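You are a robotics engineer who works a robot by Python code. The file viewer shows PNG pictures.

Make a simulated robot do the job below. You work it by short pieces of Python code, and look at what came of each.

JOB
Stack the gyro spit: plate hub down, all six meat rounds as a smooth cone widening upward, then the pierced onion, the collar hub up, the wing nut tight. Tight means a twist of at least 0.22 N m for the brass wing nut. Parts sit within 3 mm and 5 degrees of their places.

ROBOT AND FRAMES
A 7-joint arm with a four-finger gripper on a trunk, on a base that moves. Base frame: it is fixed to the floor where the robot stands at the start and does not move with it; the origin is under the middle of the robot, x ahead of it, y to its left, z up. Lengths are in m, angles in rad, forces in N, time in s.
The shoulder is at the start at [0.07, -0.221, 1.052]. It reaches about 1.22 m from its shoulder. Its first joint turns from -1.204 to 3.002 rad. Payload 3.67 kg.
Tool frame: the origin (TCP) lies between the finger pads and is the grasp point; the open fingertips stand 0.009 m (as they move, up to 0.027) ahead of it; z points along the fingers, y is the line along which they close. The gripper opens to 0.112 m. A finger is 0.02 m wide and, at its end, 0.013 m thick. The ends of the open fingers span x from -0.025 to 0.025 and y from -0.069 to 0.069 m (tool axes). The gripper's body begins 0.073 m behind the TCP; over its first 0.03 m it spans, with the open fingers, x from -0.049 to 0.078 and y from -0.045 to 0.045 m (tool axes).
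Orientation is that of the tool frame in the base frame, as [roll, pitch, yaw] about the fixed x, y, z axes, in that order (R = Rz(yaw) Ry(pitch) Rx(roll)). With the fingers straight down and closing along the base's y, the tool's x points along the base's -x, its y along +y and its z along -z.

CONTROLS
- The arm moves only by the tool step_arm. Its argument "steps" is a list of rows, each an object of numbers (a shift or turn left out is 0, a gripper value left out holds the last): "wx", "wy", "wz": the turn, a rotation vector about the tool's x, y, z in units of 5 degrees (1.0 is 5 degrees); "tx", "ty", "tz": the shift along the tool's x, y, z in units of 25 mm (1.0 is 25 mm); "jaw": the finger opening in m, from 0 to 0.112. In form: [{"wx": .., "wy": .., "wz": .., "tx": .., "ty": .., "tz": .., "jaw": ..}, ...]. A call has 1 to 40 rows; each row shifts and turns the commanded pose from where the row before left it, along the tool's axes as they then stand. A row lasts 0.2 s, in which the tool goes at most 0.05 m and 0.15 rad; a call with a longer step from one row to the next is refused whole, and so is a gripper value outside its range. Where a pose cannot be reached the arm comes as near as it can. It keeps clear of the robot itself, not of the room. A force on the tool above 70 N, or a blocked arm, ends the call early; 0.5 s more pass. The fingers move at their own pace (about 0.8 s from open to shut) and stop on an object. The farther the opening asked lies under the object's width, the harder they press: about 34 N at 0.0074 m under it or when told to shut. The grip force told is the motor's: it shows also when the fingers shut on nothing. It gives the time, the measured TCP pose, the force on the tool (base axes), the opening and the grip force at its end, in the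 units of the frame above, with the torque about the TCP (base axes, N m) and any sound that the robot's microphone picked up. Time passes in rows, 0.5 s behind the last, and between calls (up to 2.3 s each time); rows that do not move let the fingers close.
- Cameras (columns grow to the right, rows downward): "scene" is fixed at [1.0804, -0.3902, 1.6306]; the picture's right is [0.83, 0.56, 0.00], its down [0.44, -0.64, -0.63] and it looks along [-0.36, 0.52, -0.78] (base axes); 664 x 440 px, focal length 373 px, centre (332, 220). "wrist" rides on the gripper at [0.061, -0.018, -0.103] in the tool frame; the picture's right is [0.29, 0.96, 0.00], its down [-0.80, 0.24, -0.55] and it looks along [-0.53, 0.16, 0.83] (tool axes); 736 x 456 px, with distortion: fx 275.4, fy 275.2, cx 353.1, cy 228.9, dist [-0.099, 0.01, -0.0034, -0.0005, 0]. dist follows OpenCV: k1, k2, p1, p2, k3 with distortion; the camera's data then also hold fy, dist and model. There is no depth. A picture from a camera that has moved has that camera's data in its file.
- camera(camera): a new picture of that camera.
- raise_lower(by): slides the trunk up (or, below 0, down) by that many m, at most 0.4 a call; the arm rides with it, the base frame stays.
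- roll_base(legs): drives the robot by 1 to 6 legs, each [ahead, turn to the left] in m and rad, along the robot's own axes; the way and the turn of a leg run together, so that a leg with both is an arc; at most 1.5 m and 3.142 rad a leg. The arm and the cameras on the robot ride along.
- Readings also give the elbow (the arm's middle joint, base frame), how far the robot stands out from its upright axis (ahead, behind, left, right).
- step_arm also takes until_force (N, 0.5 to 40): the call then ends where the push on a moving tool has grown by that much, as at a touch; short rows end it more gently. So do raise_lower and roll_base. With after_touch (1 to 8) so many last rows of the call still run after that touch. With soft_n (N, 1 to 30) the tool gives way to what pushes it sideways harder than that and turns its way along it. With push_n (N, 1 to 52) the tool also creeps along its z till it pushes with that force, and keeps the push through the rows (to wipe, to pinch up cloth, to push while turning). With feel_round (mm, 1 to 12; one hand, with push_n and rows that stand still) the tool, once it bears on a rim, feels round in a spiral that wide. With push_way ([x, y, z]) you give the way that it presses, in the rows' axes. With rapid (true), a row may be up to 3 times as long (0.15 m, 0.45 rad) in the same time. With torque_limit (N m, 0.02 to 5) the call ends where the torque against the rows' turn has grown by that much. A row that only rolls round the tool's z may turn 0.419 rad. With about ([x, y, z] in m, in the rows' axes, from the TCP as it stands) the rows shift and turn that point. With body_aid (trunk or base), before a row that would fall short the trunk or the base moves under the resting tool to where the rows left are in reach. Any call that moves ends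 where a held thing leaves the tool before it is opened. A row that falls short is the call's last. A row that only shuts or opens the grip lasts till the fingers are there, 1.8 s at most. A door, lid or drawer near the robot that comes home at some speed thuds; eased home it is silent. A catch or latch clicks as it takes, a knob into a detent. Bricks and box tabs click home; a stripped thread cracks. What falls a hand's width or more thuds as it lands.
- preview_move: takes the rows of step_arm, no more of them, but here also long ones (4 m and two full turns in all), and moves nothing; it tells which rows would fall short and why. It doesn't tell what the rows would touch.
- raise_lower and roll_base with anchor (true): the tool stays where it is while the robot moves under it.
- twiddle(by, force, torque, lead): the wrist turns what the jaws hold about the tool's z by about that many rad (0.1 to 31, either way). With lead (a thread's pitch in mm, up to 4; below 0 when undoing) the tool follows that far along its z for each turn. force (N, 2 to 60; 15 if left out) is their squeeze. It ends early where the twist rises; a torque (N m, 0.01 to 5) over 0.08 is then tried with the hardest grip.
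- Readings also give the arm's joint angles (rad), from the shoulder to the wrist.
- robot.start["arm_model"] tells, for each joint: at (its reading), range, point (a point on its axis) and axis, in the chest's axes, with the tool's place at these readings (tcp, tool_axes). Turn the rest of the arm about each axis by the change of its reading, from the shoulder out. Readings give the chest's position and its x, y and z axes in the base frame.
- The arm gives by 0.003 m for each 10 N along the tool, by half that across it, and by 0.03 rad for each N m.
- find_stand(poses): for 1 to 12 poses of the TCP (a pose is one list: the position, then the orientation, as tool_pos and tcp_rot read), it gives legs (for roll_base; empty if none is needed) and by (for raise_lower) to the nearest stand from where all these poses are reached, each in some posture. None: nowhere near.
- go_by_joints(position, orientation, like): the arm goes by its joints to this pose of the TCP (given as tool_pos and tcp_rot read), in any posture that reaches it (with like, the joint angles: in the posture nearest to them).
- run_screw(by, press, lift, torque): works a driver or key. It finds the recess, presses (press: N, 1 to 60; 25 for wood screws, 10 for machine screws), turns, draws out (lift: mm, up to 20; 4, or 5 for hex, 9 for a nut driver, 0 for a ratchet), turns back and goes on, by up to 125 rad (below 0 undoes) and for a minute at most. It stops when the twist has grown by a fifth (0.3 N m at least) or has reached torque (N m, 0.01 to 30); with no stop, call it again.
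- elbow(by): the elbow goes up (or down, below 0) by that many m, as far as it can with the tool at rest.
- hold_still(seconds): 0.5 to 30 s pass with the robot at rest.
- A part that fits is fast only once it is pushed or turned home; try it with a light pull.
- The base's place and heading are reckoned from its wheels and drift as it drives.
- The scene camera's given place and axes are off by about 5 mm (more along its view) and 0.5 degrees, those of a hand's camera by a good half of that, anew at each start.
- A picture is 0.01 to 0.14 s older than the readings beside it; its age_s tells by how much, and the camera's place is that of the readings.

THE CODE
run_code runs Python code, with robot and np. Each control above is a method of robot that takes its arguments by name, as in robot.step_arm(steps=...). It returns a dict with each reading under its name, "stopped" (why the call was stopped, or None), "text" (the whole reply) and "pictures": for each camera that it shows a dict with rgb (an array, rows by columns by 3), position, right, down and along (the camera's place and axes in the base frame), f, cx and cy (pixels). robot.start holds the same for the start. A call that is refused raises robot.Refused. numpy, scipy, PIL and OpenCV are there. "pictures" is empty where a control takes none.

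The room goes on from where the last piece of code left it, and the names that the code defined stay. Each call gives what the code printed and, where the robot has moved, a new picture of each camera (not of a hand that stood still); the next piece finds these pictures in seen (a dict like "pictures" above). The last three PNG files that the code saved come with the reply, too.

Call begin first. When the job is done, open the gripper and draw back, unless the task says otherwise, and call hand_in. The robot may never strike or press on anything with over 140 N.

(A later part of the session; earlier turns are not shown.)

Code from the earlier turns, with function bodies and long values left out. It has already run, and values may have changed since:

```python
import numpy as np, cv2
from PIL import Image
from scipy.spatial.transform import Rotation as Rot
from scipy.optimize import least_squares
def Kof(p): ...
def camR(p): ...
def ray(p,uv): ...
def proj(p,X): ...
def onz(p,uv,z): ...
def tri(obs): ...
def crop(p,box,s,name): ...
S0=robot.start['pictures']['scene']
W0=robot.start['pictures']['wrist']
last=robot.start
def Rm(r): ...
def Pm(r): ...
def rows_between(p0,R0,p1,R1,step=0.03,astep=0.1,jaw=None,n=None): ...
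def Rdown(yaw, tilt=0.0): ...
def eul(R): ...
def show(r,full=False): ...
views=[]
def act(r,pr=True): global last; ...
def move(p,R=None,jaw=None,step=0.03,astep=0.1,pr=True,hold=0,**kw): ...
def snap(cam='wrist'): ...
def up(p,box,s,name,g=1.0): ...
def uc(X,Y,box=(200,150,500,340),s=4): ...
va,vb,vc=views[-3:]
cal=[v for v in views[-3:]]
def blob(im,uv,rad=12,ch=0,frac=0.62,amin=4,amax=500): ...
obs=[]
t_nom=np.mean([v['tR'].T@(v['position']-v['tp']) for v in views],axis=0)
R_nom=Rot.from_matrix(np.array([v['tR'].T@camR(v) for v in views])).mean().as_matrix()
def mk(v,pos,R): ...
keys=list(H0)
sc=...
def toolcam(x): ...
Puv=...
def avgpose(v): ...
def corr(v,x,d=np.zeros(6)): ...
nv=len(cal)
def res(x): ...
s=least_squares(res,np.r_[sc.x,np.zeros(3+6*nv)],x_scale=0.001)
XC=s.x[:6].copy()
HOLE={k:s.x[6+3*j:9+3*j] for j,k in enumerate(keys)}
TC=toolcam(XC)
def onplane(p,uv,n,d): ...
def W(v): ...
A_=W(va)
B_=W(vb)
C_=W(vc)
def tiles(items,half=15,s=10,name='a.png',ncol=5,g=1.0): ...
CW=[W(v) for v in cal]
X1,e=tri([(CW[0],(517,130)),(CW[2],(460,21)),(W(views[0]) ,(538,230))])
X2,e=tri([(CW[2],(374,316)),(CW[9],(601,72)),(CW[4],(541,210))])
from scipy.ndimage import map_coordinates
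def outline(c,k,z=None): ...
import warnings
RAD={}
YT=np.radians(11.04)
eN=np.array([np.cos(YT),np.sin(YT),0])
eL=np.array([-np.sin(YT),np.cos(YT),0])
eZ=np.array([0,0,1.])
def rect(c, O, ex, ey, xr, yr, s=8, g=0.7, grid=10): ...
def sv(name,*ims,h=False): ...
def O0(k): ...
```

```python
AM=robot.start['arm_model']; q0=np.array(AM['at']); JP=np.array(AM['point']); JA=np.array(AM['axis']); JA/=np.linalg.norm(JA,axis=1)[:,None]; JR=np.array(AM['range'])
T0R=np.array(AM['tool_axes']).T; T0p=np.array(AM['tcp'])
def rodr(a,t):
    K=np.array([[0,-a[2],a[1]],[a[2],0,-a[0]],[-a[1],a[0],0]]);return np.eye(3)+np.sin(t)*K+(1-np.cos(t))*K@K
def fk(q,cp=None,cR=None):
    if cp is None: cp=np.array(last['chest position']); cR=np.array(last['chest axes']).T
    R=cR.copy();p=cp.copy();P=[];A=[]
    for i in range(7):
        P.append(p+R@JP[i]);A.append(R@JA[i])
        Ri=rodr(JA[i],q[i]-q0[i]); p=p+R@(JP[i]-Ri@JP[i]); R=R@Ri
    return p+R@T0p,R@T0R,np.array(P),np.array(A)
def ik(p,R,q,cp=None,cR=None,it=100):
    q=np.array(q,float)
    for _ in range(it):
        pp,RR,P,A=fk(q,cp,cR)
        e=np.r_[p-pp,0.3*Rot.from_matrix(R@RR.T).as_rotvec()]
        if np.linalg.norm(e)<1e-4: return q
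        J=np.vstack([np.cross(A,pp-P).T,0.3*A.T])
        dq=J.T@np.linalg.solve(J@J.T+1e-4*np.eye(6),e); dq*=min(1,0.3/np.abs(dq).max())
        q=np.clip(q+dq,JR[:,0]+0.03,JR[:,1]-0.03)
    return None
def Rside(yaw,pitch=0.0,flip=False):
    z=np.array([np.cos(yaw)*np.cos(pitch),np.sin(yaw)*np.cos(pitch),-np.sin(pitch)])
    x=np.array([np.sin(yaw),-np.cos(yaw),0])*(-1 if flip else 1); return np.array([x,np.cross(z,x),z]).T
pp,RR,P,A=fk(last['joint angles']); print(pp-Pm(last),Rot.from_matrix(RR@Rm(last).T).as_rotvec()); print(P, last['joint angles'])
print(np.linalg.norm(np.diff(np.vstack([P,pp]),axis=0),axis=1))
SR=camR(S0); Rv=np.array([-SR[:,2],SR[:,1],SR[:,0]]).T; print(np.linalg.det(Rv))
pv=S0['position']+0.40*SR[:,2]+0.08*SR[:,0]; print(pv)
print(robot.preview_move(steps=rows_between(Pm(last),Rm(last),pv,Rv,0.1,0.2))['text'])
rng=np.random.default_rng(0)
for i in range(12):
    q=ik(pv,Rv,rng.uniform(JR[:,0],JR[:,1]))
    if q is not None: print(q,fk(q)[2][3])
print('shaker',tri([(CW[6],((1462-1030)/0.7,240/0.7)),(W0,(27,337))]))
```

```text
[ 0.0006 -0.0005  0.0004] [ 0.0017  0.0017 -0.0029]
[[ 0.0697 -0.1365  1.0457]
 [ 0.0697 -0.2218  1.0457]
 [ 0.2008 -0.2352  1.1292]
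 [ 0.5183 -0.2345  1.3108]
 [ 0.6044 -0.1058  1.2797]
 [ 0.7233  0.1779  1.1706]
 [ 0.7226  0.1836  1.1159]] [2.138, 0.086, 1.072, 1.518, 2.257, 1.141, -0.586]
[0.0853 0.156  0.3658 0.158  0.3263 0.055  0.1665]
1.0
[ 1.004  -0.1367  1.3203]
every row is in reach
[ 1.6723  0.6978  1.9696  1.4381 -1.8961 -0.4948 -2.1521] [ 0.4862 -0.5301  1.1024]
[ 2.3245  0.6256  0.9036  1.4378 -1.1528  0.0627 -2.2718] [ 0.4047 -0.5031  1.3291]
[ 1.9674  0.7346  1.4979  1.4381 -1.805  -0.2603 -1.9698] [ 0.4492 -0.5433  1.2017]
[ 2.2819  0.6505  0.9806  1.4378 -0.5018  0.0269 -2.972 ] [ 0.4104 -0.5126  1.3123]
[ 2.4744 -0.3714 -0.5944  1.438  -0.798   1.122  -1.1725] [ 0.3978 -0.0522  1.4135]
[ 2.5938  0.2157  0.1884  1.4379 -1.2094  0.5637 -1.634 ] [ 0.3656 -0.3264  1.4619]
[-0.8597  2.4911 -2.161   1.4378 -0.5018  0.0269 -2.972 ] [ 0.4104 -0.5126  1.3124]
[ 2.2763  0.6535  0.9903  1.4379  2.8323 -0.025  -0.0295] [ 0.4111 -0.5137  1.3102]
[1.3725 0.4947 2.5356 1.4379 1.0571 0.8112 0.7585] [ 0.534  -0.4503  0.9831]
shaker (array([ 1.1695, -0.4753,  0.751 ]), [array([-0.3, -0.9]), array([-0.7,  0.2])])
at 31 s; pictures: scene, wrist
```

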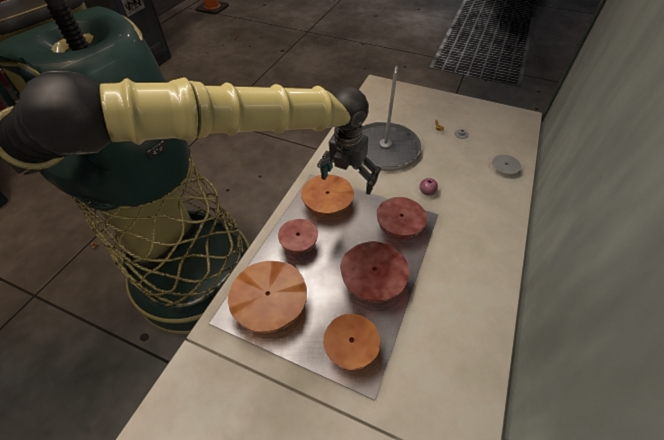

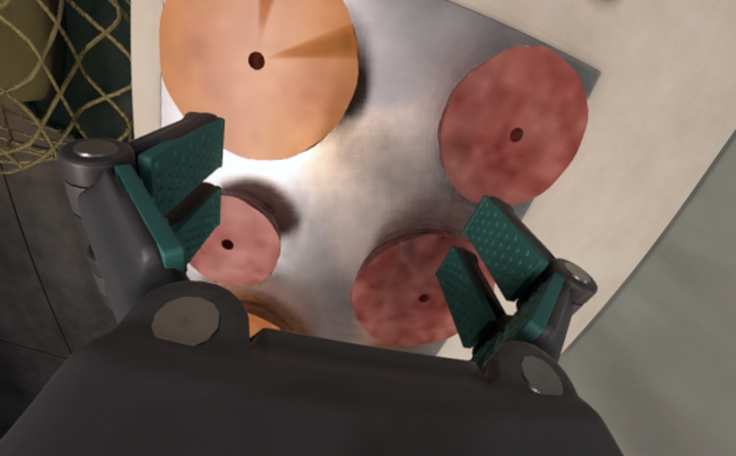

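```python
r=move([0.80,0.03,1.15],Rdown(-0.8,0.2))
r=move(pv,Rv,astep=0.1,hold=2); print(r['joint angles'],r['elbow'])
prof={}
for j in(0.112,0.06,0.04,0.03,0.0):
    r=act(robot.step_arm(steps=[{'jaw':j},{'jaw':j},{'jaw':j}])); prof[j]=(snap('scene'),Pm(r),Rm(r),snap())
def prf(j,xr=(-260,40),s=5):
    c,p,R,_=prof[j]; return rect(c,p+0.025*R[:,0]*0,R[:,2],-R[:,1],xr,(-75,75),s=s,g=0.55)
sv('a.png',prf(0.112),prf(0.04))
```

```text
t 34.0 pos [0.8014, 0.0304, 1.1505] rot [-3.137, 0.203, 2.341] F [0.3, 1.0, 0.5] T [-0.03, -0.01, 0.02] w 0.1121 0.1 stop None
    joints allow a turn about the tool's z of: [4.712, -1.571]
   err mm [1.4 0.4 0.5] deg [-0.3   0.07 -0.09]
t 40.8 pos [1.0046, -0.139, 1.3202] rot [-1.567, -0.884, -0.975] F [-1.4, 0.4, 0.5] T [0.0, 0.0, -0.03] w 0.1121 0.1 stop None
    mean force: [0.2, -0.3, 0.06]
    joints allow a turn about the tool's z of: [2.967, -4.712]
   err mm [ 0.6 -2.3 -0.1] deg [ 0.27  0.02 -0.05]
[2.283, 0.653, 0.977, 1.442, 2.536, -0.03, 0.278] [0.4093, -0.512, 1.312]
t 41.5 pos [1.0047, -0.1391, 1.32] rot [-1.567, -0.884, -0.975] F [-0.6, -0.5, 0.0] T [-0.01, -0.01, -0.02] w 0.1121 0.1 stop None
    mean force: [0.17, 0.26, 0.0]
    joints allow a turn about the tool's z of: [2.967, -4.712]
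t 42.7 pos [1.0049, -0.1379, 1.3203] rot [-1.567, -0.882, -0.975] F [-0.4, -0.8, -0.5] T [0.01, -0.02, -0.02] w 0.0603 0.1 stop None
    mean force: [0.09, -0.05, -0.11]
    joints allow a turn about the tool's z of: [2.967, -4.712]
t 43.7 pos [1.0047, -0.1378, 1.3199] rot [-1.567, -0.882, -0.975] F [0.6, 0.4, 0.3] T [0.02, 0.01, 0.01] w 0.0399 0.0 stop None
    mean force: [-0.02, -0.24, -0.2]
    joints allow a turn about the tool's z of: [2.967, -4.712]
t 44.7 pos [1.005, -0.1385, 1.3218] rot [-1.567, -0.88, -0.975] F [0.1, 0.2, -0.1] T [-0.01, 0.01, 0.0] w 0.03 0.1 stop None
    mean force: [0.21, 0.22, -0.04]
    joints allow a turn about the tool's z of: [2.967, -4.712]
t 45.9 pos [1.0047, -0.1383, 1.3214] rot [-1.567, -0.88, -0.975] F [0.0, 0.3, -0.8] T [0.0, -0.03, 0.01] w 0.0 28.3 stop None
    mean force: [0.11, 0.0, -0.23]
    joints allow a turn about the tool's z of: [2.967, -4.712]
at 46 s; pictures: scene, wrist, a.png
```

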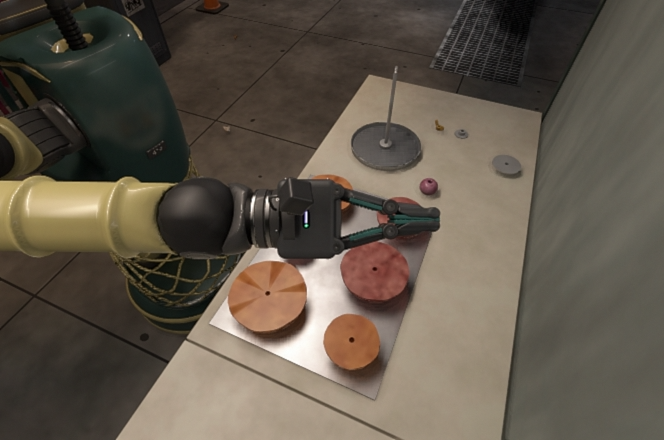

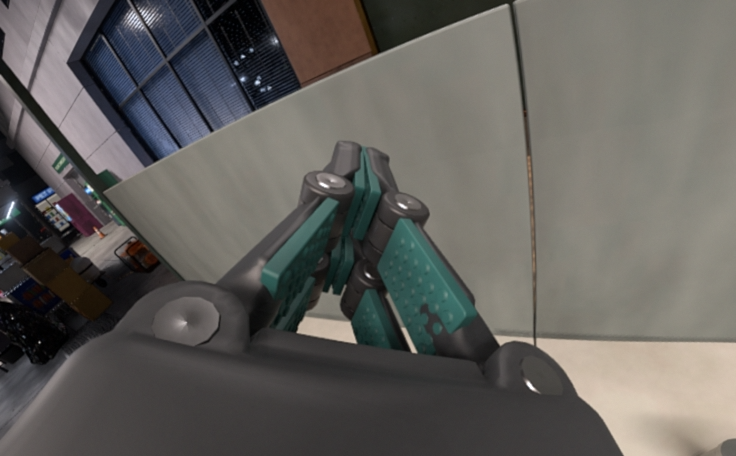

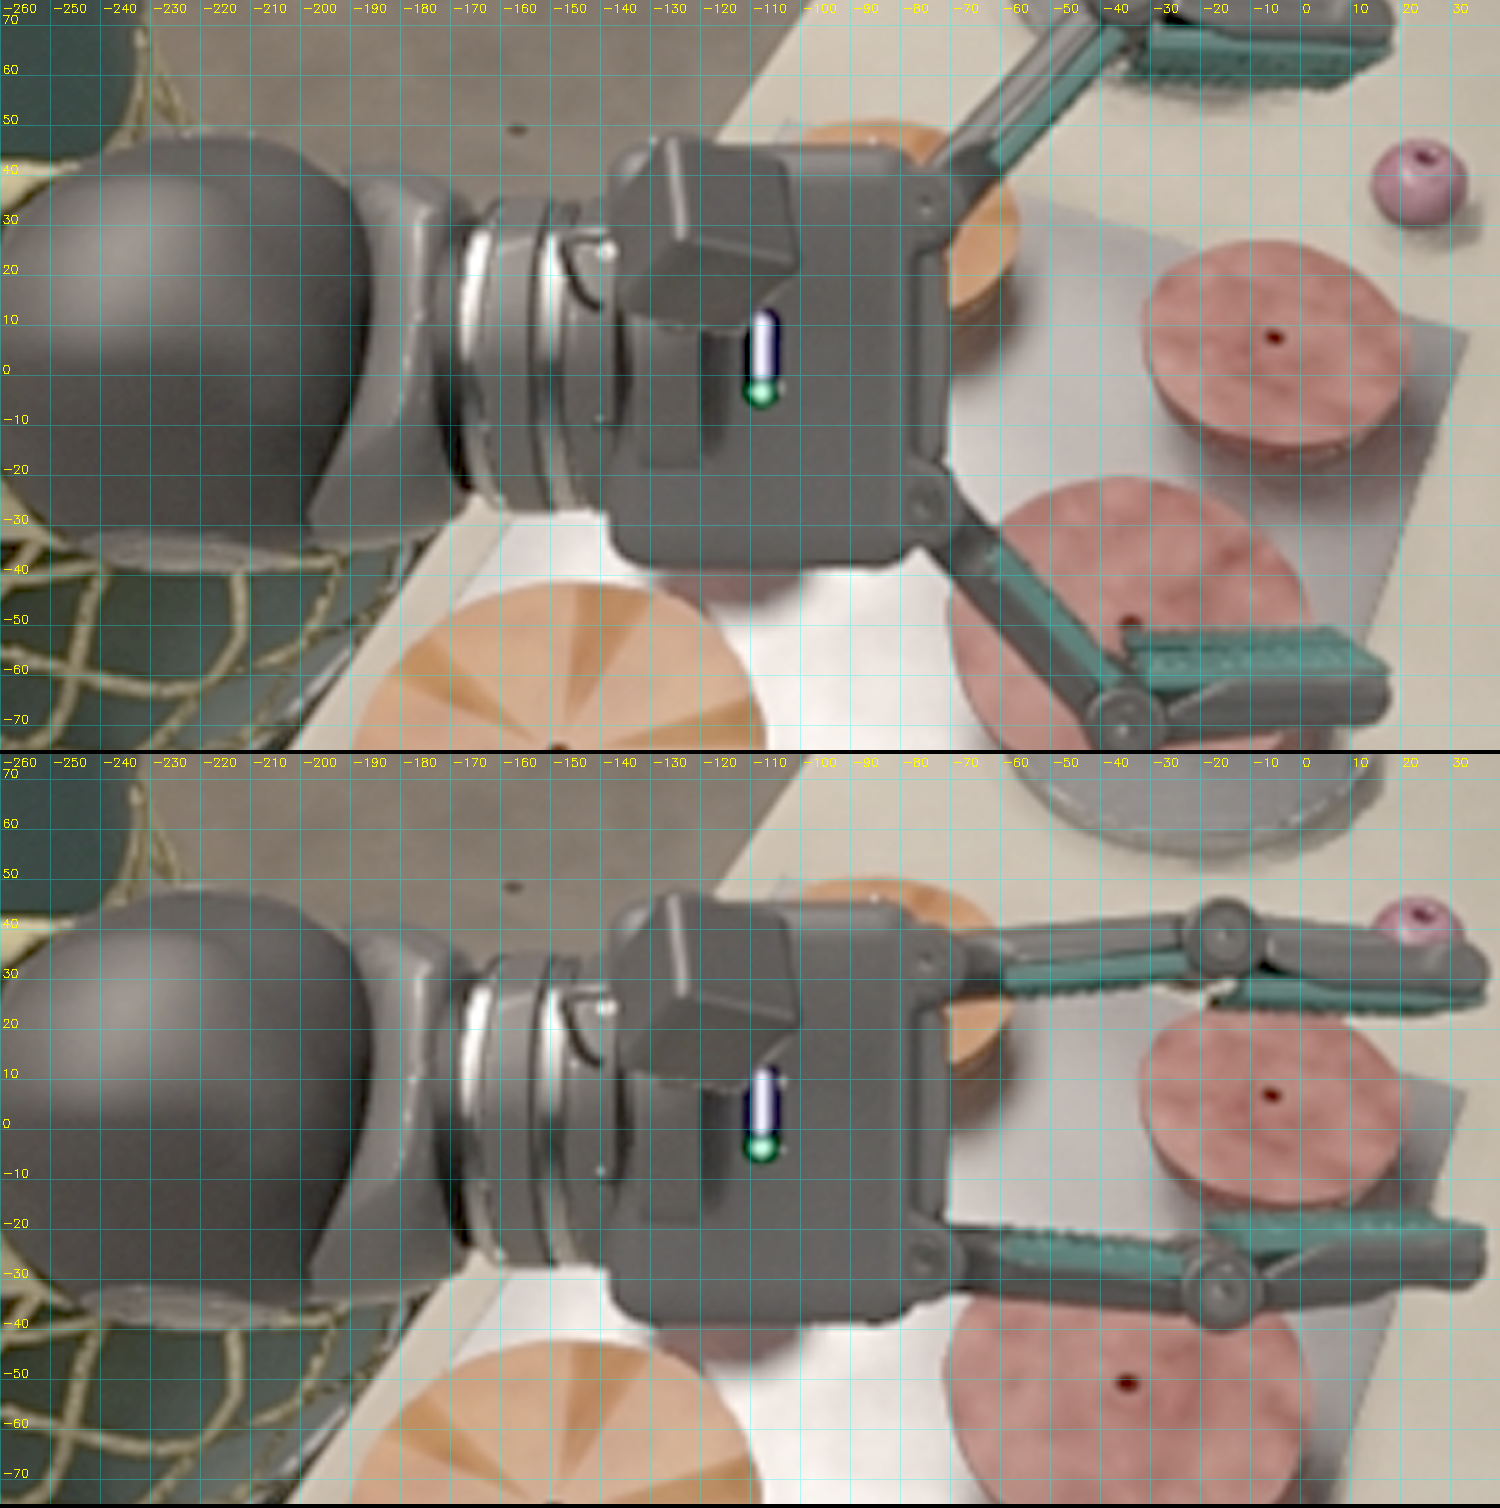

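```python
print(tri([(CW[0],(598,275)),(CW[1],(668,244)),(CW[2],(563,198)),(CW[3],(558,199))]))
SP=np.array([0.65,0.555,0])
def go(p,R=None,**kw):
    p=np.array(p,float)
    if R is None: R=Rm(last)
    t=robot.preview_move(steps=rows_between(Pm(last),Rm(last),p,R,0.05,0.14)[:40])['text']
    if 'every row' not in t: raise Exception(t)
    return move(p,R,**kw)
def hd(y): return np.array([np.cos(y),np.sin(y),0])
r=go([0.80,0.1,1.2],Rside(0.6,0.2),jaw=0.112)
r=go(SP-0.16*hd(0.9)+[0,0,1.06],Rside(0.6,0.1),hold=2); sp1=snap(); print(r['joint angles'],r['elbow'])
```

```text
(array([0.6395, 0.5747, 0.773 ]), [array([-2.4,  2.2]), array([-0.8, -1. ]), array([ 1.7, -0.9]), array([ 1.8, -0.7])])
t 48.8 pos [0.7991, 0.0972, 1.1981] rot [-1.77, -0.002, -0.968] F [0.3, -0.9, 0.0] T [0.05, -0.02, 0.04] w 0.1116 0.0 stop None
    joints allow a turn about the tool's z of: [1.396, -0.873]
   err mm [-0.9 -2.8 -1.9] deg [-0.07 -0.1   0.16]
Traceback (most recent call last):
  File "code21", line 12, in <module>
    r=go(SP-0.16*hd(0.9)+[0,0,1.06],Rside(0.6,0.1),hold=2); sp1=snap(); print(r['joint angles'],r['elbow'])
  File "code21", line 8, in go
    if 'every row' not in t: raise Exception(t)
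                             ^^^^^^^^^^^^^^^^^^
Exception: would fall short: row 2, 3, 4, 5, 6, 7, 8, 9 (row 2: the arm would meet the robot's body; short by 0.005 m and 0.0 rad; another posture of the arm reaches the last pose; with body_aid the robot looks for a place from which the rows are in reach)
at 49 s; pictures: scene, wrist
```

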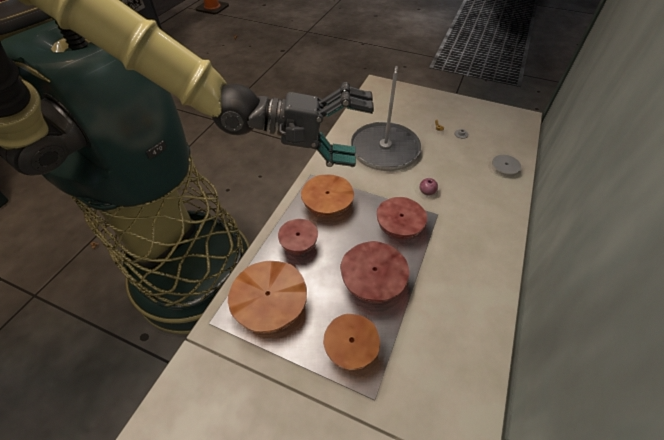

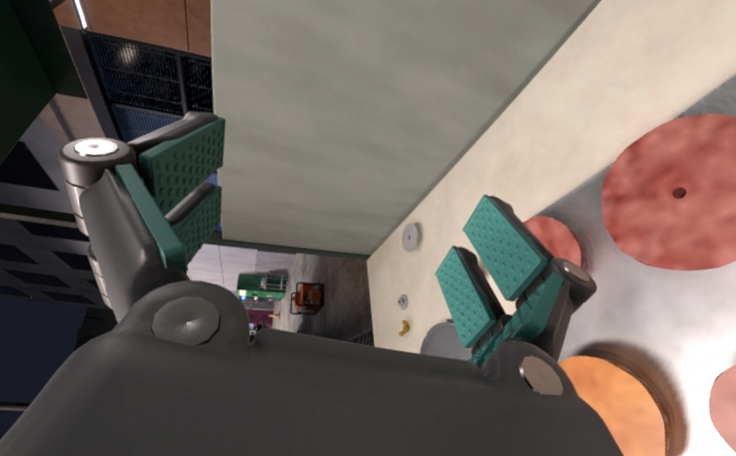

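```python
print(last['text'])
def sols(p,R,n=40,cp=None,cR=None):
    out=[]
    for i in range(n):
        q=ik(p,R,rng.uniform(JR[:,0],JR[:,1]),cp,cR,it=60)
        if q is not None and q[1]<1.57: out.append(q)
    out.sort(key=lambda q:(q[5]>0,q[2]))
    for q in out: print(np.round(q,2),'elbow',fk(q,cp,cR)[2][3].round(2),'margin',np.min(np.minimum(q-JR[:,0],JR[:,1]-q)).round(2))
sols(SP-0.16*hd(0.9)+[0,0,1.06],Rside(0.6,0.1))
print();sols(np.array([0.6,0.05,0.8]),Rside(0.19,0.14))
```

```text
time_s: 48.8
tool_pos: [0.7991, 0.0972, 1.1981]
tcp_rot: [-1.77, -0.002, -0.968]
force: [0.3, -0.9, 0.0]
torque: [0.05, -0.02, 0.04]
width: 0.1116
grasp_force: 0.0
joint angles: [2.794, 0.012, 0.421, 1.97, 2.786, -0.51, 1.691]
elbow: [0.2774, -0.2144, 1.5257]
joints allow a turn about the tool's z of: [1.396, -0.873]
trunk travel left (down, up): [-0.495, 0.345]
robot x, y, heading: [0.003, -0.0007, 0.0]
stands out: [0.831, 0.28, 0.3, 0.3]
chest position: [0.0003, -0.001, 1.0466]
chest axes: [[1.0, -0.0001, -0.0005], [0.0001, 1.0, 0.0007], [0.0005, -0.0007, 1.0]]
[ 2.48 -0.3   1.12  1.99  0.52  1.17 -2.27] elbow [ 0.38 -0.04  1.42] margin 0.1
[ 2.08 -0.16  1.33  1.99  0.39  1.37 -2.68] elbow [ 0.52 -0.1   1.29] margin 0.24
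[ 1.8  -0.12  1.5   1.99  0.26  1.47 -2.97] elbow [ 0.57 -0.13  1.16] margin 0.03
[ 1.48 -0.13  1.7   1.99  0.08  1.53  2.97] elbow [ 0.58 -0.12  1.  ] margin 0.03
[ 1.48 -0.13  1.7   1.99  0.08  1.53  2.97] elbow [ 0.58 -0.12  1.  ] margin 0.03
[ 1.33 -0.15  1.79  1.99 -0.    1.53  2.81] elbow [ 0.57 -0.11  0.94] margin 0.19
[ 1.13 -0.21  1.9   1.99 -0.12  1.52  2.59] elbow [ 0.53 -0.08  0.84] margin 0.19

[ 1.12  0.55  1.43  2.37  2.74 -1.66 -0.01] elbow [ 0.48 -0.46  0.84] margin 0.12
[ 1.08  0.55  1.47  2.37  2.73 -1.64 -0.04] elbow [ 0.48 -0.46  0.82] margin 0.14
[ 0.67  0.52  1.86  2.37  2.61 -1.47 -0.38] elbow [ 0.37 -0.45  0.68] margin 0.14
[ 0.54  0.48  1.98  2.37  2.59 -1.4  -0.49] elbow [ 0.33 -0.43  0.65] margin 0.14
[ 0.49  0.46  2.03  2.37  2.58 -1.37 -0.54] elbow [ 0.31 -0.42  0.63] margin 0.14
[ 0.47  0.45  2.04  2.37  2.58 -1.36 -0.55] elbow [ 0.3  -0.42  0.62] margin 0.14
[ 0.38  0.4   2.14  2.37  2.56 -1.31 -0.65] elbow [ 0.27 -0.4   0.6 ] margin 0.14
[ 0.36  0.39  2.16  2.37  2.56 -1.29 -0.67] elbow [ 0.26 -0.39  0.59] margin 0.14
[ 0.31  0.36  2.2   2.37  2.56 -1.26 -0.72] elbow [ 0.24 -0.38  0.58] margin 0.14
[ 0.18  0.25  2.32  2.37  2.56 -1.17 -0.87] elbow [ 0.19 -0.33  0.55] margin 0.14
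[ 0.15  0.22  2.35  2.37  2.56 -1.14 -0.91] elbow [ 0.17 -0.31  0.54] margin 0.14
[ 2.2  -0.37  0.44  2.37  0.38  1.68 -1.64] elbow [ 0.48 -0.02  1.3 ] margin 0.03
[ 2.2  -0.37  0.44  2.37  0.38  1.68 -1.64] elbow [ 0.48 -0.02  1.3 ] margin 0.03
[ 2.2  -0.37  0.44  2.37  0.38  1.68 -1.64] elbow [ 0.48 -0.02  1.3 ] margin 0.03
[ 2.2  -0.37  0.44  2.37  0.38  1.68 -1.64] elbow [ 0.48 -0.02  1.3 ] margin 0.03
[ 2.2  -0.37  0.44  2.37  0.38  1.68 -1.64] elbow [ 0.48 -0.02  1.3 ] margin 0.03
[ 1.86  0.15  0.73  2.37  0.04  1.82 -2.3 ] elbow [ 0.57 -0.28  1.17] margin 0.14
[ 1.39  0.48  1.17  2.37 -0.29  1.74 -2.9 ] elbow [ 0.54 -0.43  0.95] margin 0.1
[ 1.32  0.51  1.24  2.37 -0.32  1.72 -2.97] elbow [ 0.52 -0.44  0.92] margin 0.03
[ 1.32  0.51  1.24  2.37 -0.32  1.72 -2.97] elbow [ 0.52 -0.44  0.92] margin 0.03
[ 0.93  0.56  1.61  2.37 -0.46  1.58  2.97] elbow [ 0.44 -0.47  0.77] margin 0.03
[ 0.93  0.56  1.61  2.37 -0.46  1.58  2.97] elbow [ 0.44 -0.47  0.77] margin 0.03
[ 0.93  0.56  1.61  2.37 -0.46  1.58  2.97] elbow [ 0.44 -0.47  0.77] margin 0.03
[ 0.21  0.28  2.29  2.37 -0.58  1.19  2.31] elbow [ 0.2  -0.34  0.56] margin 0.14
at 49 s; pictures: none, as the robot has not moved
```

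```python
def gj(p,R,like):
    p=np.array(p,float)
    q=ik(p,R,like); 
    print('like',None if q is None else q.round(2))
    if q is None: q=np.array(like)
    return act(robot.go_by_joints(position=[float(x) for x in p],orientation=[float(x) for x in eul(R)],like=[float(x) for x in q]))
r=gj([0.74,0.08,1.12],Rside(0.6,0.1),[2.1,0.1,1.0,2.0,0.4,1.3,-2.3]); print(r['joint angles'],r['elbow'])
SP=np.array([0.64,0.572,0])
r=go(SP-0.16*hd(0.9)+[0,0,1.06],Rside(0.6,0.1),hold=2); sp1=snap(); print(r['joint angles'],r['elbow'])
```

```text
like [ 2.37  0.49  0.89  2.18  0.07  0.79 -2.48]
t 55.4 pos [0.7398, 0.0793, 1.1208] rot [-1.671, 0.003, -0.973] F [0.6, -0.3, -0.3] T [0.02, 0.03, 0.01] w 0.1116 0.1 stop None
[2.403, 0.471, 0.853, 2.182, 0.052, 0.787, -2.421] [0.409, -0.4333, 1.3842]
t 58.9 pos [0.5391, 0.4464, 1.0598] rot [-1.671, -0.002, -0.968] F [-0.1, -0.2, -0.1] T [0.0, 0.0, 0.04] w 0.1116 0.1 stop None
    mean force: [-0.21, 0.57, 0.47]
    joints allow a turn about the tool's z of: [3.84, 0.0]
   err mm [-1.4 -0.3 -0.2] deg [-0.1  -0.06  0.16]
[2.365, -0.281, 1.194, 1.969, 0.508, 1.246, -2.395] [0.4206, -0.0415, 1.3844]
at 59 s; pictures: scene, wrist
```

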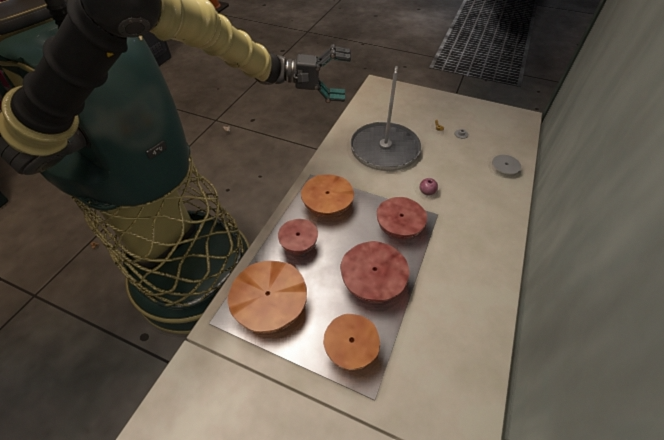

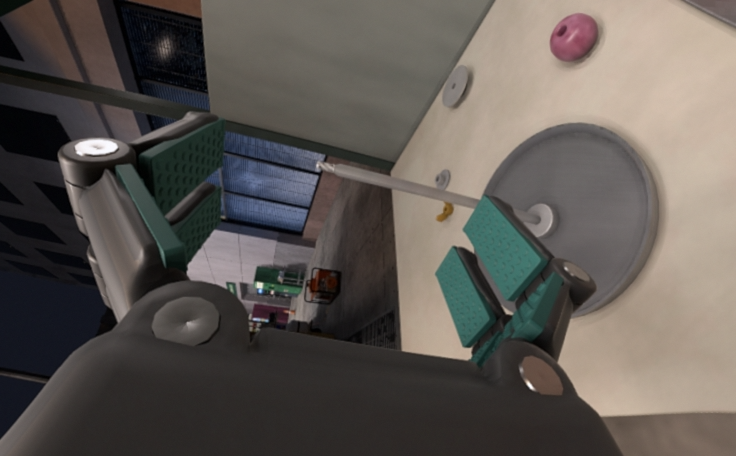

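```python
print(tri([(W(sp1),(316,165)),(S0,(396,66))]))
r=go(SP-0.065*hd(0.7)+[0,0,1.045],Rside(0.6,0.0),hold=2); sp2=snap()
r=go(SP-0.065*hd(1.4)+[0,0,1.045],Rside(1.4,0.0),hold=2); sp3=snap(); print(r['joint angles'])
def side(c,O,xr,yr,s=10,**kw):
    d=O-np.array(c['position']);d[2]=0;d/=np.linalg.norm(d); ex=np.array([d[1],-d[0],0])
    return rect(c,np.r_[O[:2],0],ex,eZ,xr,yr,s=s,**kw)
sv('a.png',*[side(W(c),SP,(-25,25),(1000,1090)) for c in(sp1,sp2,sp3)],h=True)
```

```text
(array([0.6479, 0.5761, 1.0655]), [array([-0.8,  0.3]), array([0. , 0.3])])
t 60.5 pos [0.5906, 0.5301, 1.0434] rot [-1.571, -0.002, -0.969] F [0.3, 0.4, -0.1] T [0.02, -0.03, 0.04] w 0.1116 0.0 stop None
    mean force: [0.4, 0.41, 0.07]
    joints allow a turn about the tool's z of: [3.142, 0.0]
   err mm [ 0.3 -0.  -1.6] deg [-0.1  -0.06  0.1 ]
t 62.8 pos [0.6295, 0.5089, 1.0451] rot [-1.568, -0.006, -0.173] F [-0.5, -0.4, 1.0] T [-0.01, -0.01, -0.04] w 0.1116 0.1 stop None
    mean force: [-0.06, 0.16, 0.39]
    joints allow a turn about the tool's z of: [4.887, -1.571]
   err mm [0.5 1.  0.1] deg [ 0.1  -0.37 -0.13]
[1.813, -0.019, 1.323, 1.658, -0.644, 0.344, -2.244]
at 63 s; pictures: scene, wrist, a.png
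```

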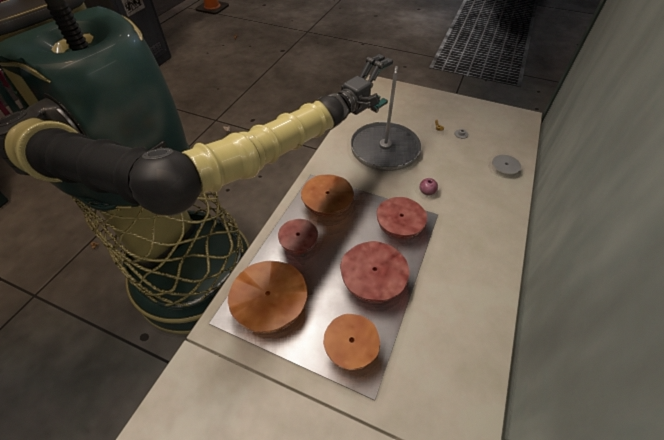

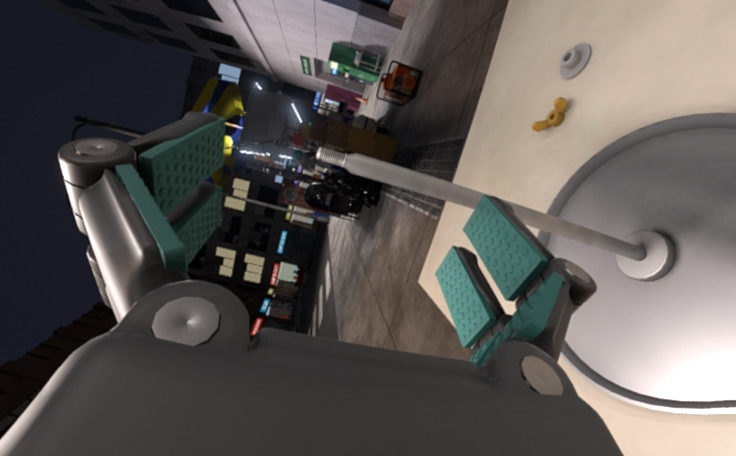

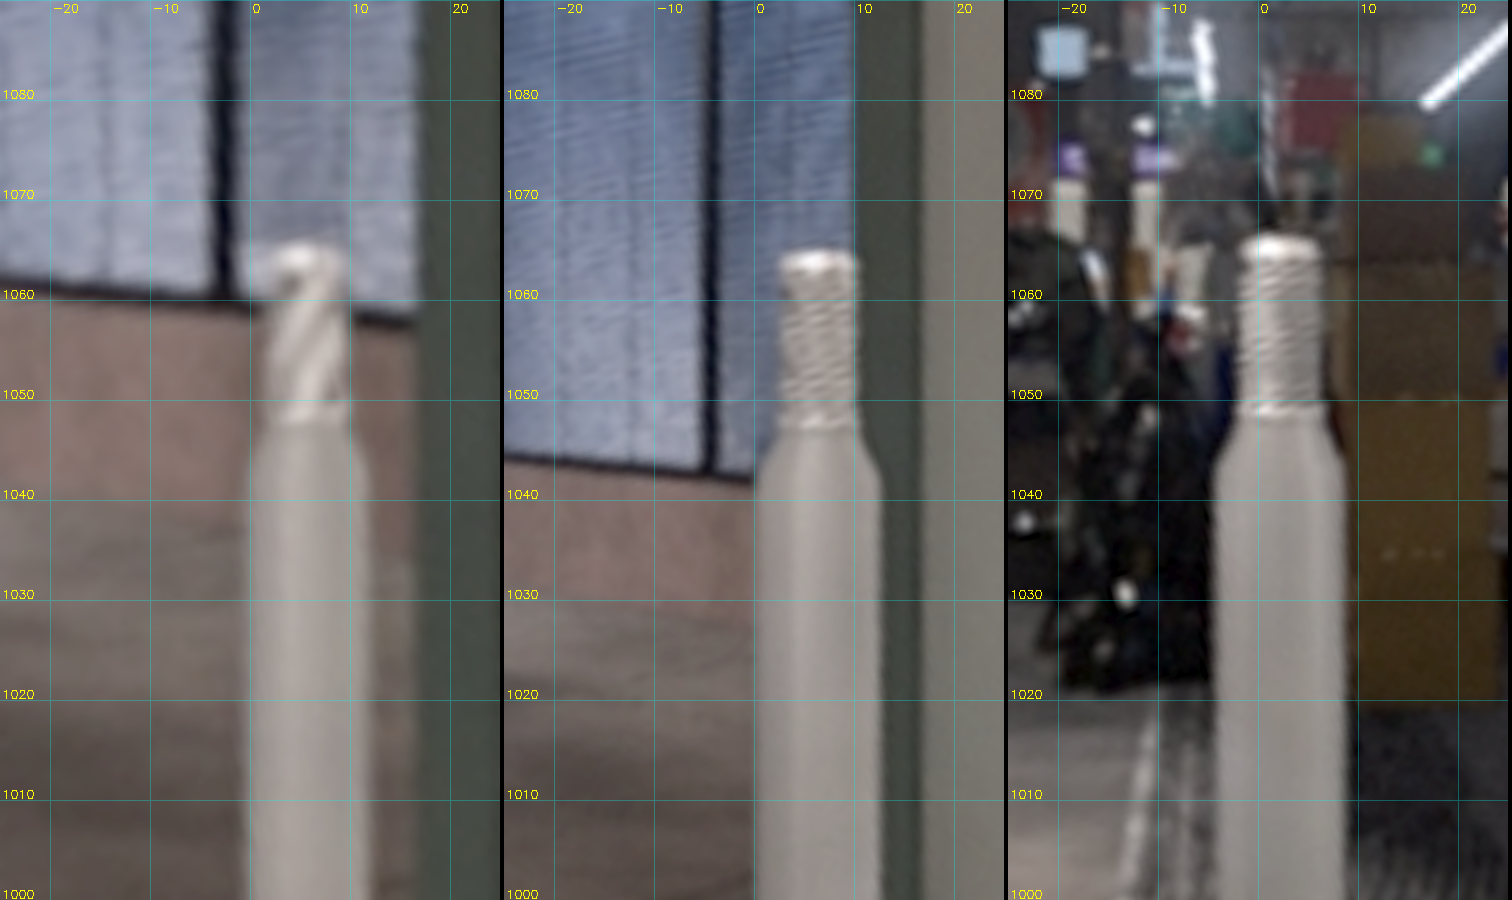

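```python
def solve_axis(cs,O,offs):
    A=[];b=[]
    for c,o in zip(cs,offs):
        d=O-np.array(c['position']);d[2]=0;d/=np.linalg.norm(d); ex=np.array([d[1],-d[0],0])
        X=O+ex*o/1000; d=X-np.array(c['position']);d[2]=0;d/=np.linalg.norm(d); ex=np.array([d[1],-d[0],0])
        A.append(ex[:2]);b.append(ex[:2]@X[:2])
    A=np.array(A);b=np.array(b);x=np.linalg.lstsq(A,b,rcond=None)[0]; print('resid mm',(A@x-b)*1000); return np.r_[x,0]
SP=solve_axis([W(c) for c in(sp1,sp2,sp3)],SP,[5.6,6.4,2.1]);print(SP)
r=go(SP-0.17*hd(1.2)+[0,0,1.0],Rside(1.0,0.3),hold=2); sp4=snap()
r=go(SP-0.17*hd(1.2)+[0,0,0.90],Rside(1.0,0.3),hold=2); sp5=snap(); print(r['joint angles'],r['elbow'])
sv('a.png',*[side(W(c),SP,(-40,40),(750,900),s=6) for c in(sp3,sp4,sp5)],h=True)
```

```text
resid mm [ 0.3536 -0.3422 -0.0158]
[0.6431 0.566  0.    ]
t 64.6 pos [0.5799, 0.4062, 1.0] rot [-1.875, 0.002, -0.572] F [-0.7, 0.3, -0.2] T [0.01, -0.04, 0.02] w 0.1116 0.0 stop None
    mean force: [0.22, -0.57, -0.42]
    joints allow a turn about the tool's z of: [4.538, -0.524]
   err mm [-1.6 -1.3  0. ] deg [-0.14  0.23 -0.07]
t 66.2 pos [0.5813, 0.4066, 0.8992] rot [-1.872, 0.004, -0.57] F [-0.2, -1.0, -0.4] T [0.02, 0.01, 0.02] w 0.1116 0.0 stop None
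    mean force: [0.2, 0.08, -0.27]
    joints allow a turn about the tool's z of: [4.363, -0.524]
   err mm [-0.2 -0.9 -0.8] deg [0.07 0.23 0.05]
[2.136, -0.157, 0.956, 1.991, -0.002, 0.831, -2.304] [0.5117, -0.1123, 1.3038]
at 66 s; pictures: scene, wrist, a.png
```

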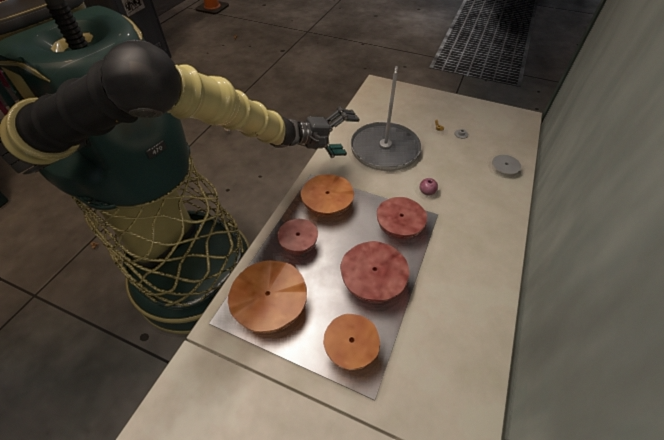

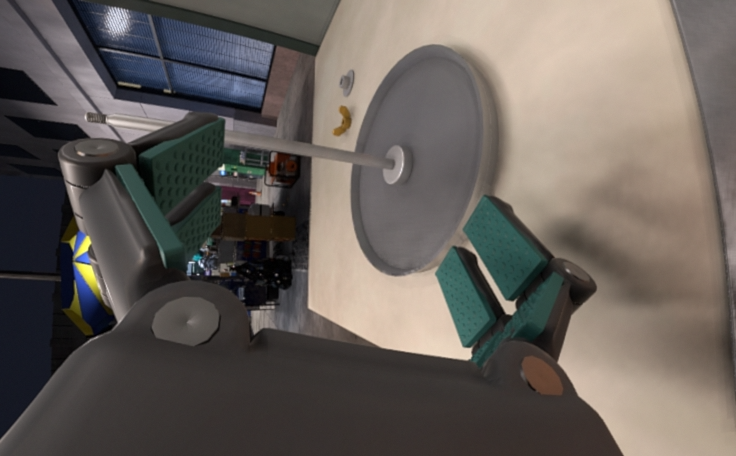

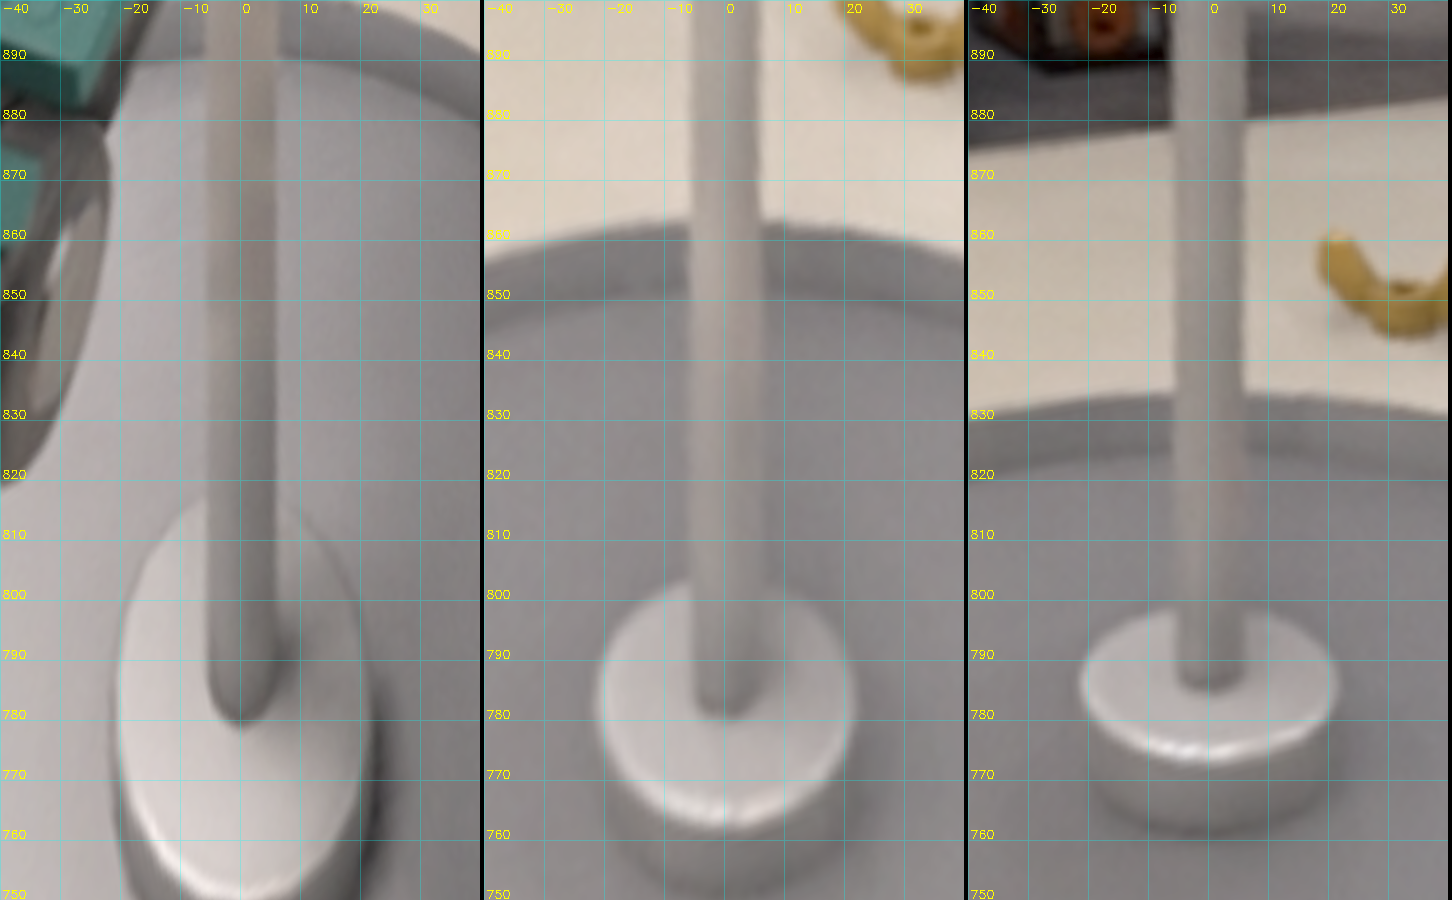

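```python
r=go([0.68,0.30,1.08],Rside(0.9,0.5))
r=act(robot.roll_base(legs=[[0,1.05]],anchor=True)); print(r['text'])
```

```text
t 68.8 pos [0.68, 0.3029, 1.0807] rot [-2.067, 0.004, -0.667] F [-0.6, 0.1, -0.4] T [-0.01, -0.02, -0.03] w 0.1116 0.1 stop None
    joints allow a turn about the tool's z of: [6.283, -1.92]
   err mm [0.  2.9 0.7] deg [0.31 0.04 0.22]
t 75.0 pos [0.6803, 0.3032, 1.0802] rot [-2.069, -0.002, -0.666] F [0.5, -0.7, 0.4] T [0.04, 0.02, 0.01] w 0.1116 0.0 stop None
    cut short: leg 1
time_s: 75.0
tool_pos: [0.6803, 0.3032, 1.0802]
tcp_rot: [-2.069, -0.002, -0.666]
force: [0.5, -0.7, 0.4]
torque: [0.04, 0.02, 0.01]
width: 0.1116
grasp_force: 0.0
joint angles: [2.88, 0.428, 0.239, 2.285, 0.349, 0.422, -2.353]
elbow: [0.4445, -0.1957, 1.4973]
trunk travel left (down, up): [-0.496, 0.344]
robot x, y, heading: [0.0012, -0.0005, 0.662]
stands out: [0.768, 0.28, 0.3, 0.515]
chest position: [0.0005, -0.0005, 1.048]
chest axes: [[0.7866, 0.6174, -0.0001], [-0.6174, 0.7866, 0.0006], [0.0005, -0.0004, 1.0]]
cut short: leg 1
at 75 s; pictures: scene, wrist
```

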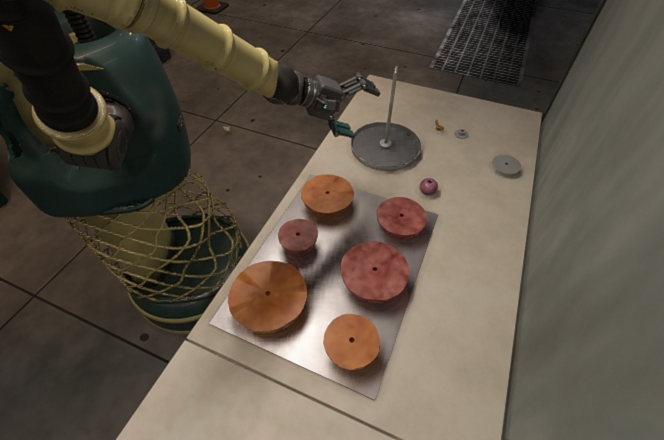

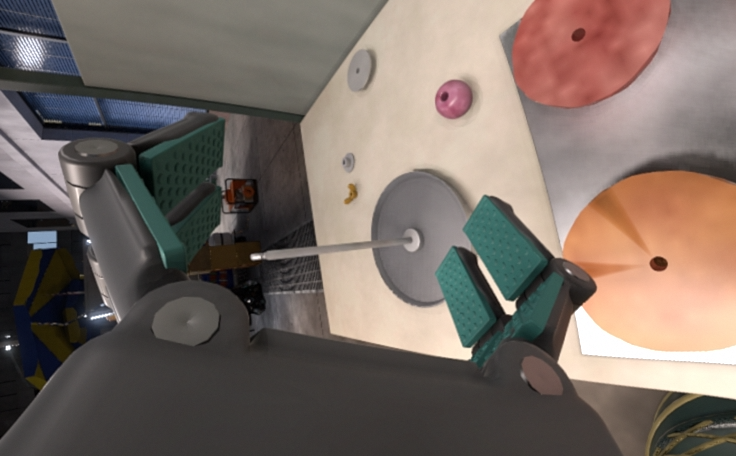

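```python
r=act(robot.elbow(by=-0.15)); print(r['joint angles'],r['elbow'])
r=act(robot.roll_base(legs=[[0.12,0]])); print(r['text'])
PL=np.array([1.036,0.715,0.775])
def Rtilt(yaw,tilt,camup=False):
    R=Rdown(yaw,tilt)
    return R@np.diag([-1.,-1,1]) if camup else R
for cu in(False,True):
    print('camup',cu); sols(PL,Rtilt(0.75,0.8,cu),n=20)
```

```text
t 76.7 pos [0.6799, 0.3034, 1.0808] rot [-2.072, -0.003, -0.669] F [0.0, 0.1, 0.7] T [-0.04, -0.03, -0.02] w 0.1116 0.1 stop None
    out of reach, approached as far as the arm can: row 1
[2.716, 0.763, 0.536, 2.283, 0.782, 0.641, -3.011] [0.5544, -0.2866, 1.3864]
t 78.2 pos [0.7763, 0.3793, 1.0792] rot [-2.073, 0.0, -0.665] F [0.0, -0.5, 0.1] T [0.02, 0.04, 0.02] w 0.1116 0.1 stop None
time_s: 78.2
tool_pos: [0.7763, 0.3793, 1.0792]
tcp_rot: [-2.073, 0.0, -0.665]
force: [0.0, -0.5, 0.1]
torque: [0.02, 0.04, 0.02]
width: 0.1116
grasp_force: 0.1
joint angles: [2.716, 0.763, 0.536, 2.283, 0.78, 0.639, -3.009]
elbow: [0.6471, -0.209, 1.3865]
trunk travel left (down, up): [-0.495, 0.345]
robot x, y, heading: [0.0949, 0.0735, 0.667]
stands out: [0.769, 0.28, 0.3, 0.662]
chest position: [0.0955, 0.0741, 1.0475]
chest axes: [[0.7856, 0.6188, -0.0009], [-0.6188, 0.7856, 0.0007], [0.0012, 0.0, 1.0]]
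camup False
[ 1.84  0.07  0.48  0.94 -1.35 -0.33  0.97] elbow [0.7  0.24 1.16] margin 0.47
[ 1.84  0.08  0.51  0.94 -1.38 -0.35  0.98] elbow [0.7  0.24 1.15] margin 0.48
[ 1.6   0.28  1.2   0.94 -1.96 -0.67  0.91] elbow [0.76 0.17 1.05] margin 0.68
[ 1.48  0.31  1.48  0.94 -2.13 -0.79  0.83] elbow [0.76 0.16 1.  ] margin 0.71
[ 1.9  -0.13  0.05  0.94  2.83  0.16 -2.8 ] elbow [0.64 0.31 1.18] margin 0.03
[ 1.85  0.07  0.48  0.94  1.8   0.33 -2.17] elbow [0.7  0.24 1.16] margin 0.47
[ 1.71  0.22  0.92  0.95  1.38  0.55 -2.16] elbow [0.74 0.19 1.1 ] margin 0.62
camup True
[ 1.89 -0.25 -0.2   0.94  0.69 -0.19  2.72] elbow [0.6  0.34 1.17] margin 0.15
[ 1.89 -0.24 -0.18  0.94  0.63 -0.18  2.76] elbow [0.6  0.34 1.17] margin 0.16
[ 1.9  -0.21 -0.1   0.94  0.34 -0.16  2.97] elbow [0.61 0.33 1.18] margin 0.03
[ 1.9  -0.15  0.01  0.94 -0.11 -0.15 -2.96] elbow [0.63 0.31 1.18] margin 0.04
[ 1.49  0.31  1.46  0.94 -2.12 -0.78 -2.31] elbow [0.76 0.16 1.  ] margin 0.69
[ 1.17  0.22  2.24  0.94 -2.6  -1.03 -2.63] elbow [0.72 0.17 0.87] margin 0.26
[ 1.89 -0.08  0.16  0.94  2.44  0.19  0.63] elbow [0.65 0.29 1.18] margin 0.32
[1.65 0.26 1.08 0.94 1.26 0.62 0.95] elbow [0.75 0.18 1.07] margin 0.66
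[1.63 0.27 1.14 0.94 1.22 0.65 0.93] elbow [0.75 0.17 1.06] margin 0.67
[1.12 0.18 2.38 0.94 0.45 1.07 0.44] elbow [0.7  0.19 0.84] margin 0.19
[1.1  0.15 2.44 0.94 0.4  1.08 0.41] elbow [0.69 0.19 0.84] margin 0.12
at 78 s; pictures: scene, wrist
```

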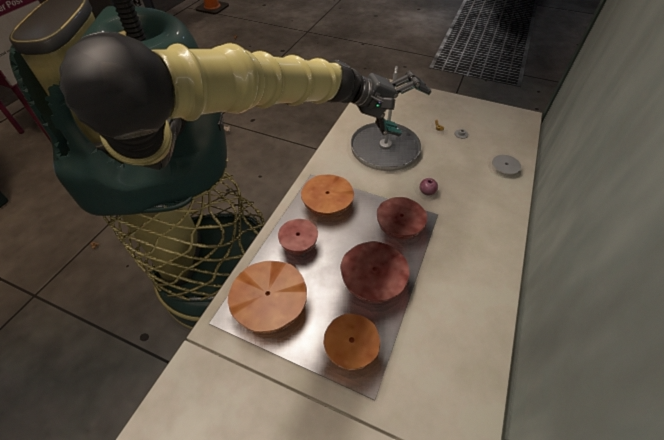

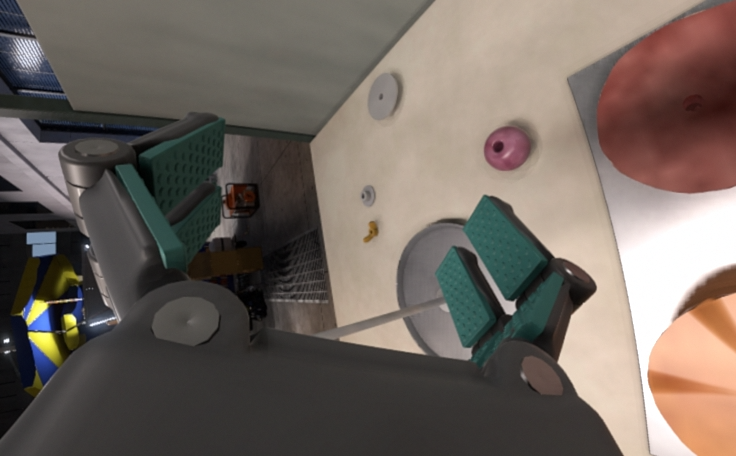

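```python
def segd(a,b,c,d,n=25):
    A=a+(b-a)*np.linspace(0,1,n)[:,None]; u=d-c; t=np.clip((A-c)@u/(u@u),0,1); return np.linalg.norm(A-(c+t[:,None]*u),axis=1).min()
def clear(q,cp=None,cR=None):
    p,R,P,A=fk(q,cp,cR); a=np.r_[SP[:2],0.76];b=np.r_[SP[:2],1.066]
    return dict(upper=segd(P[1],P[3],a,b)-0.085,fore=segd(P[3],P[5],a,b)-0.06,hand=segd(P[5],p,a,b)-0.08,zmin=min(P[3][2]-0.09,P[5][2]-0.05,p[2]-0.08))
def jpath(q1):
    qa=np.array(last['joint angles']); C=[clear(qa+(q1-qa)*t) for t in np.linspace(0,1,25)]
    print({k:round(min(c[k] for c in C),3) for k in C[0]})
p=np.array([0.90,0.45,1.02]);R=Rtilt(0.75,0.9,True)
q=ik(p,R,[2.0,0.4,1.0,1.6,1.2,0.6,0.95]);print(q);jpath(q)
```

```text
[2.2218 0.8028 0.9545 1.927  1.0562 0.8633 1.2994]
{'upper': np.float64(0.595), 'fore': np.float64(0.223), 'hand': np.float64(0.148), 'zmin': np.float64(0.94)}
at 78 s; pictures: none, as the robot has not moved
```

```python
r=gj(p,R,q); print(r['joint angles']); pl1=snap()
r=go(PL-0.08*hd(0.75)+[0,0,0.12],Rtilt(0.75,0.9,True),hold=2); pl2=snap(); print(r['joint angles'],clear(r['joint angles']))
Image.fromarray(pl1['rgb']).save('a.png')
```

```text
like [2.22 0.8  0.95 1.93 1.06 0.86 1.3 ]
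t 85.9 pos [0.8993, 0.4486, 1.0219] rot [3.138, -0.901, 0.749] F [1.2, 0.6, -0.3] T [0.02, -0.03, -0.01] w 0.1116 0.1 stop None
[2.229, 0.798, 0.944, 1.929, 1.056, 0.86, 1.306]
t 88.5 pos [0.9773, 0.6625, 0.8921] rot [-3.129, -0.898, 0.746] F [0.4, -0.3, 0.6] T [-0.02, -0.01, 0.01] w 0.1116 0.1 stop None
    mean force: [0.13, 0.26, -0.11]
    joints allow a turn about the tool's z of: [2.443, -6.283]
   err mm [-0.2  2.  -2.9] deg [0.25 0.39 0.34]
[1.902, 0.403, 0.974, 1.361, 1.059, 0.67, 1.299] {'upper': np.float64(0.415530266018398), 'fore': np.float64(0.14961267804664236), 'hand': np.float64(0.13031126637296936), 'zmin': np.float64(0.8124732861381022)}
at 88 s; pictures: scene, wrist, a.png
```

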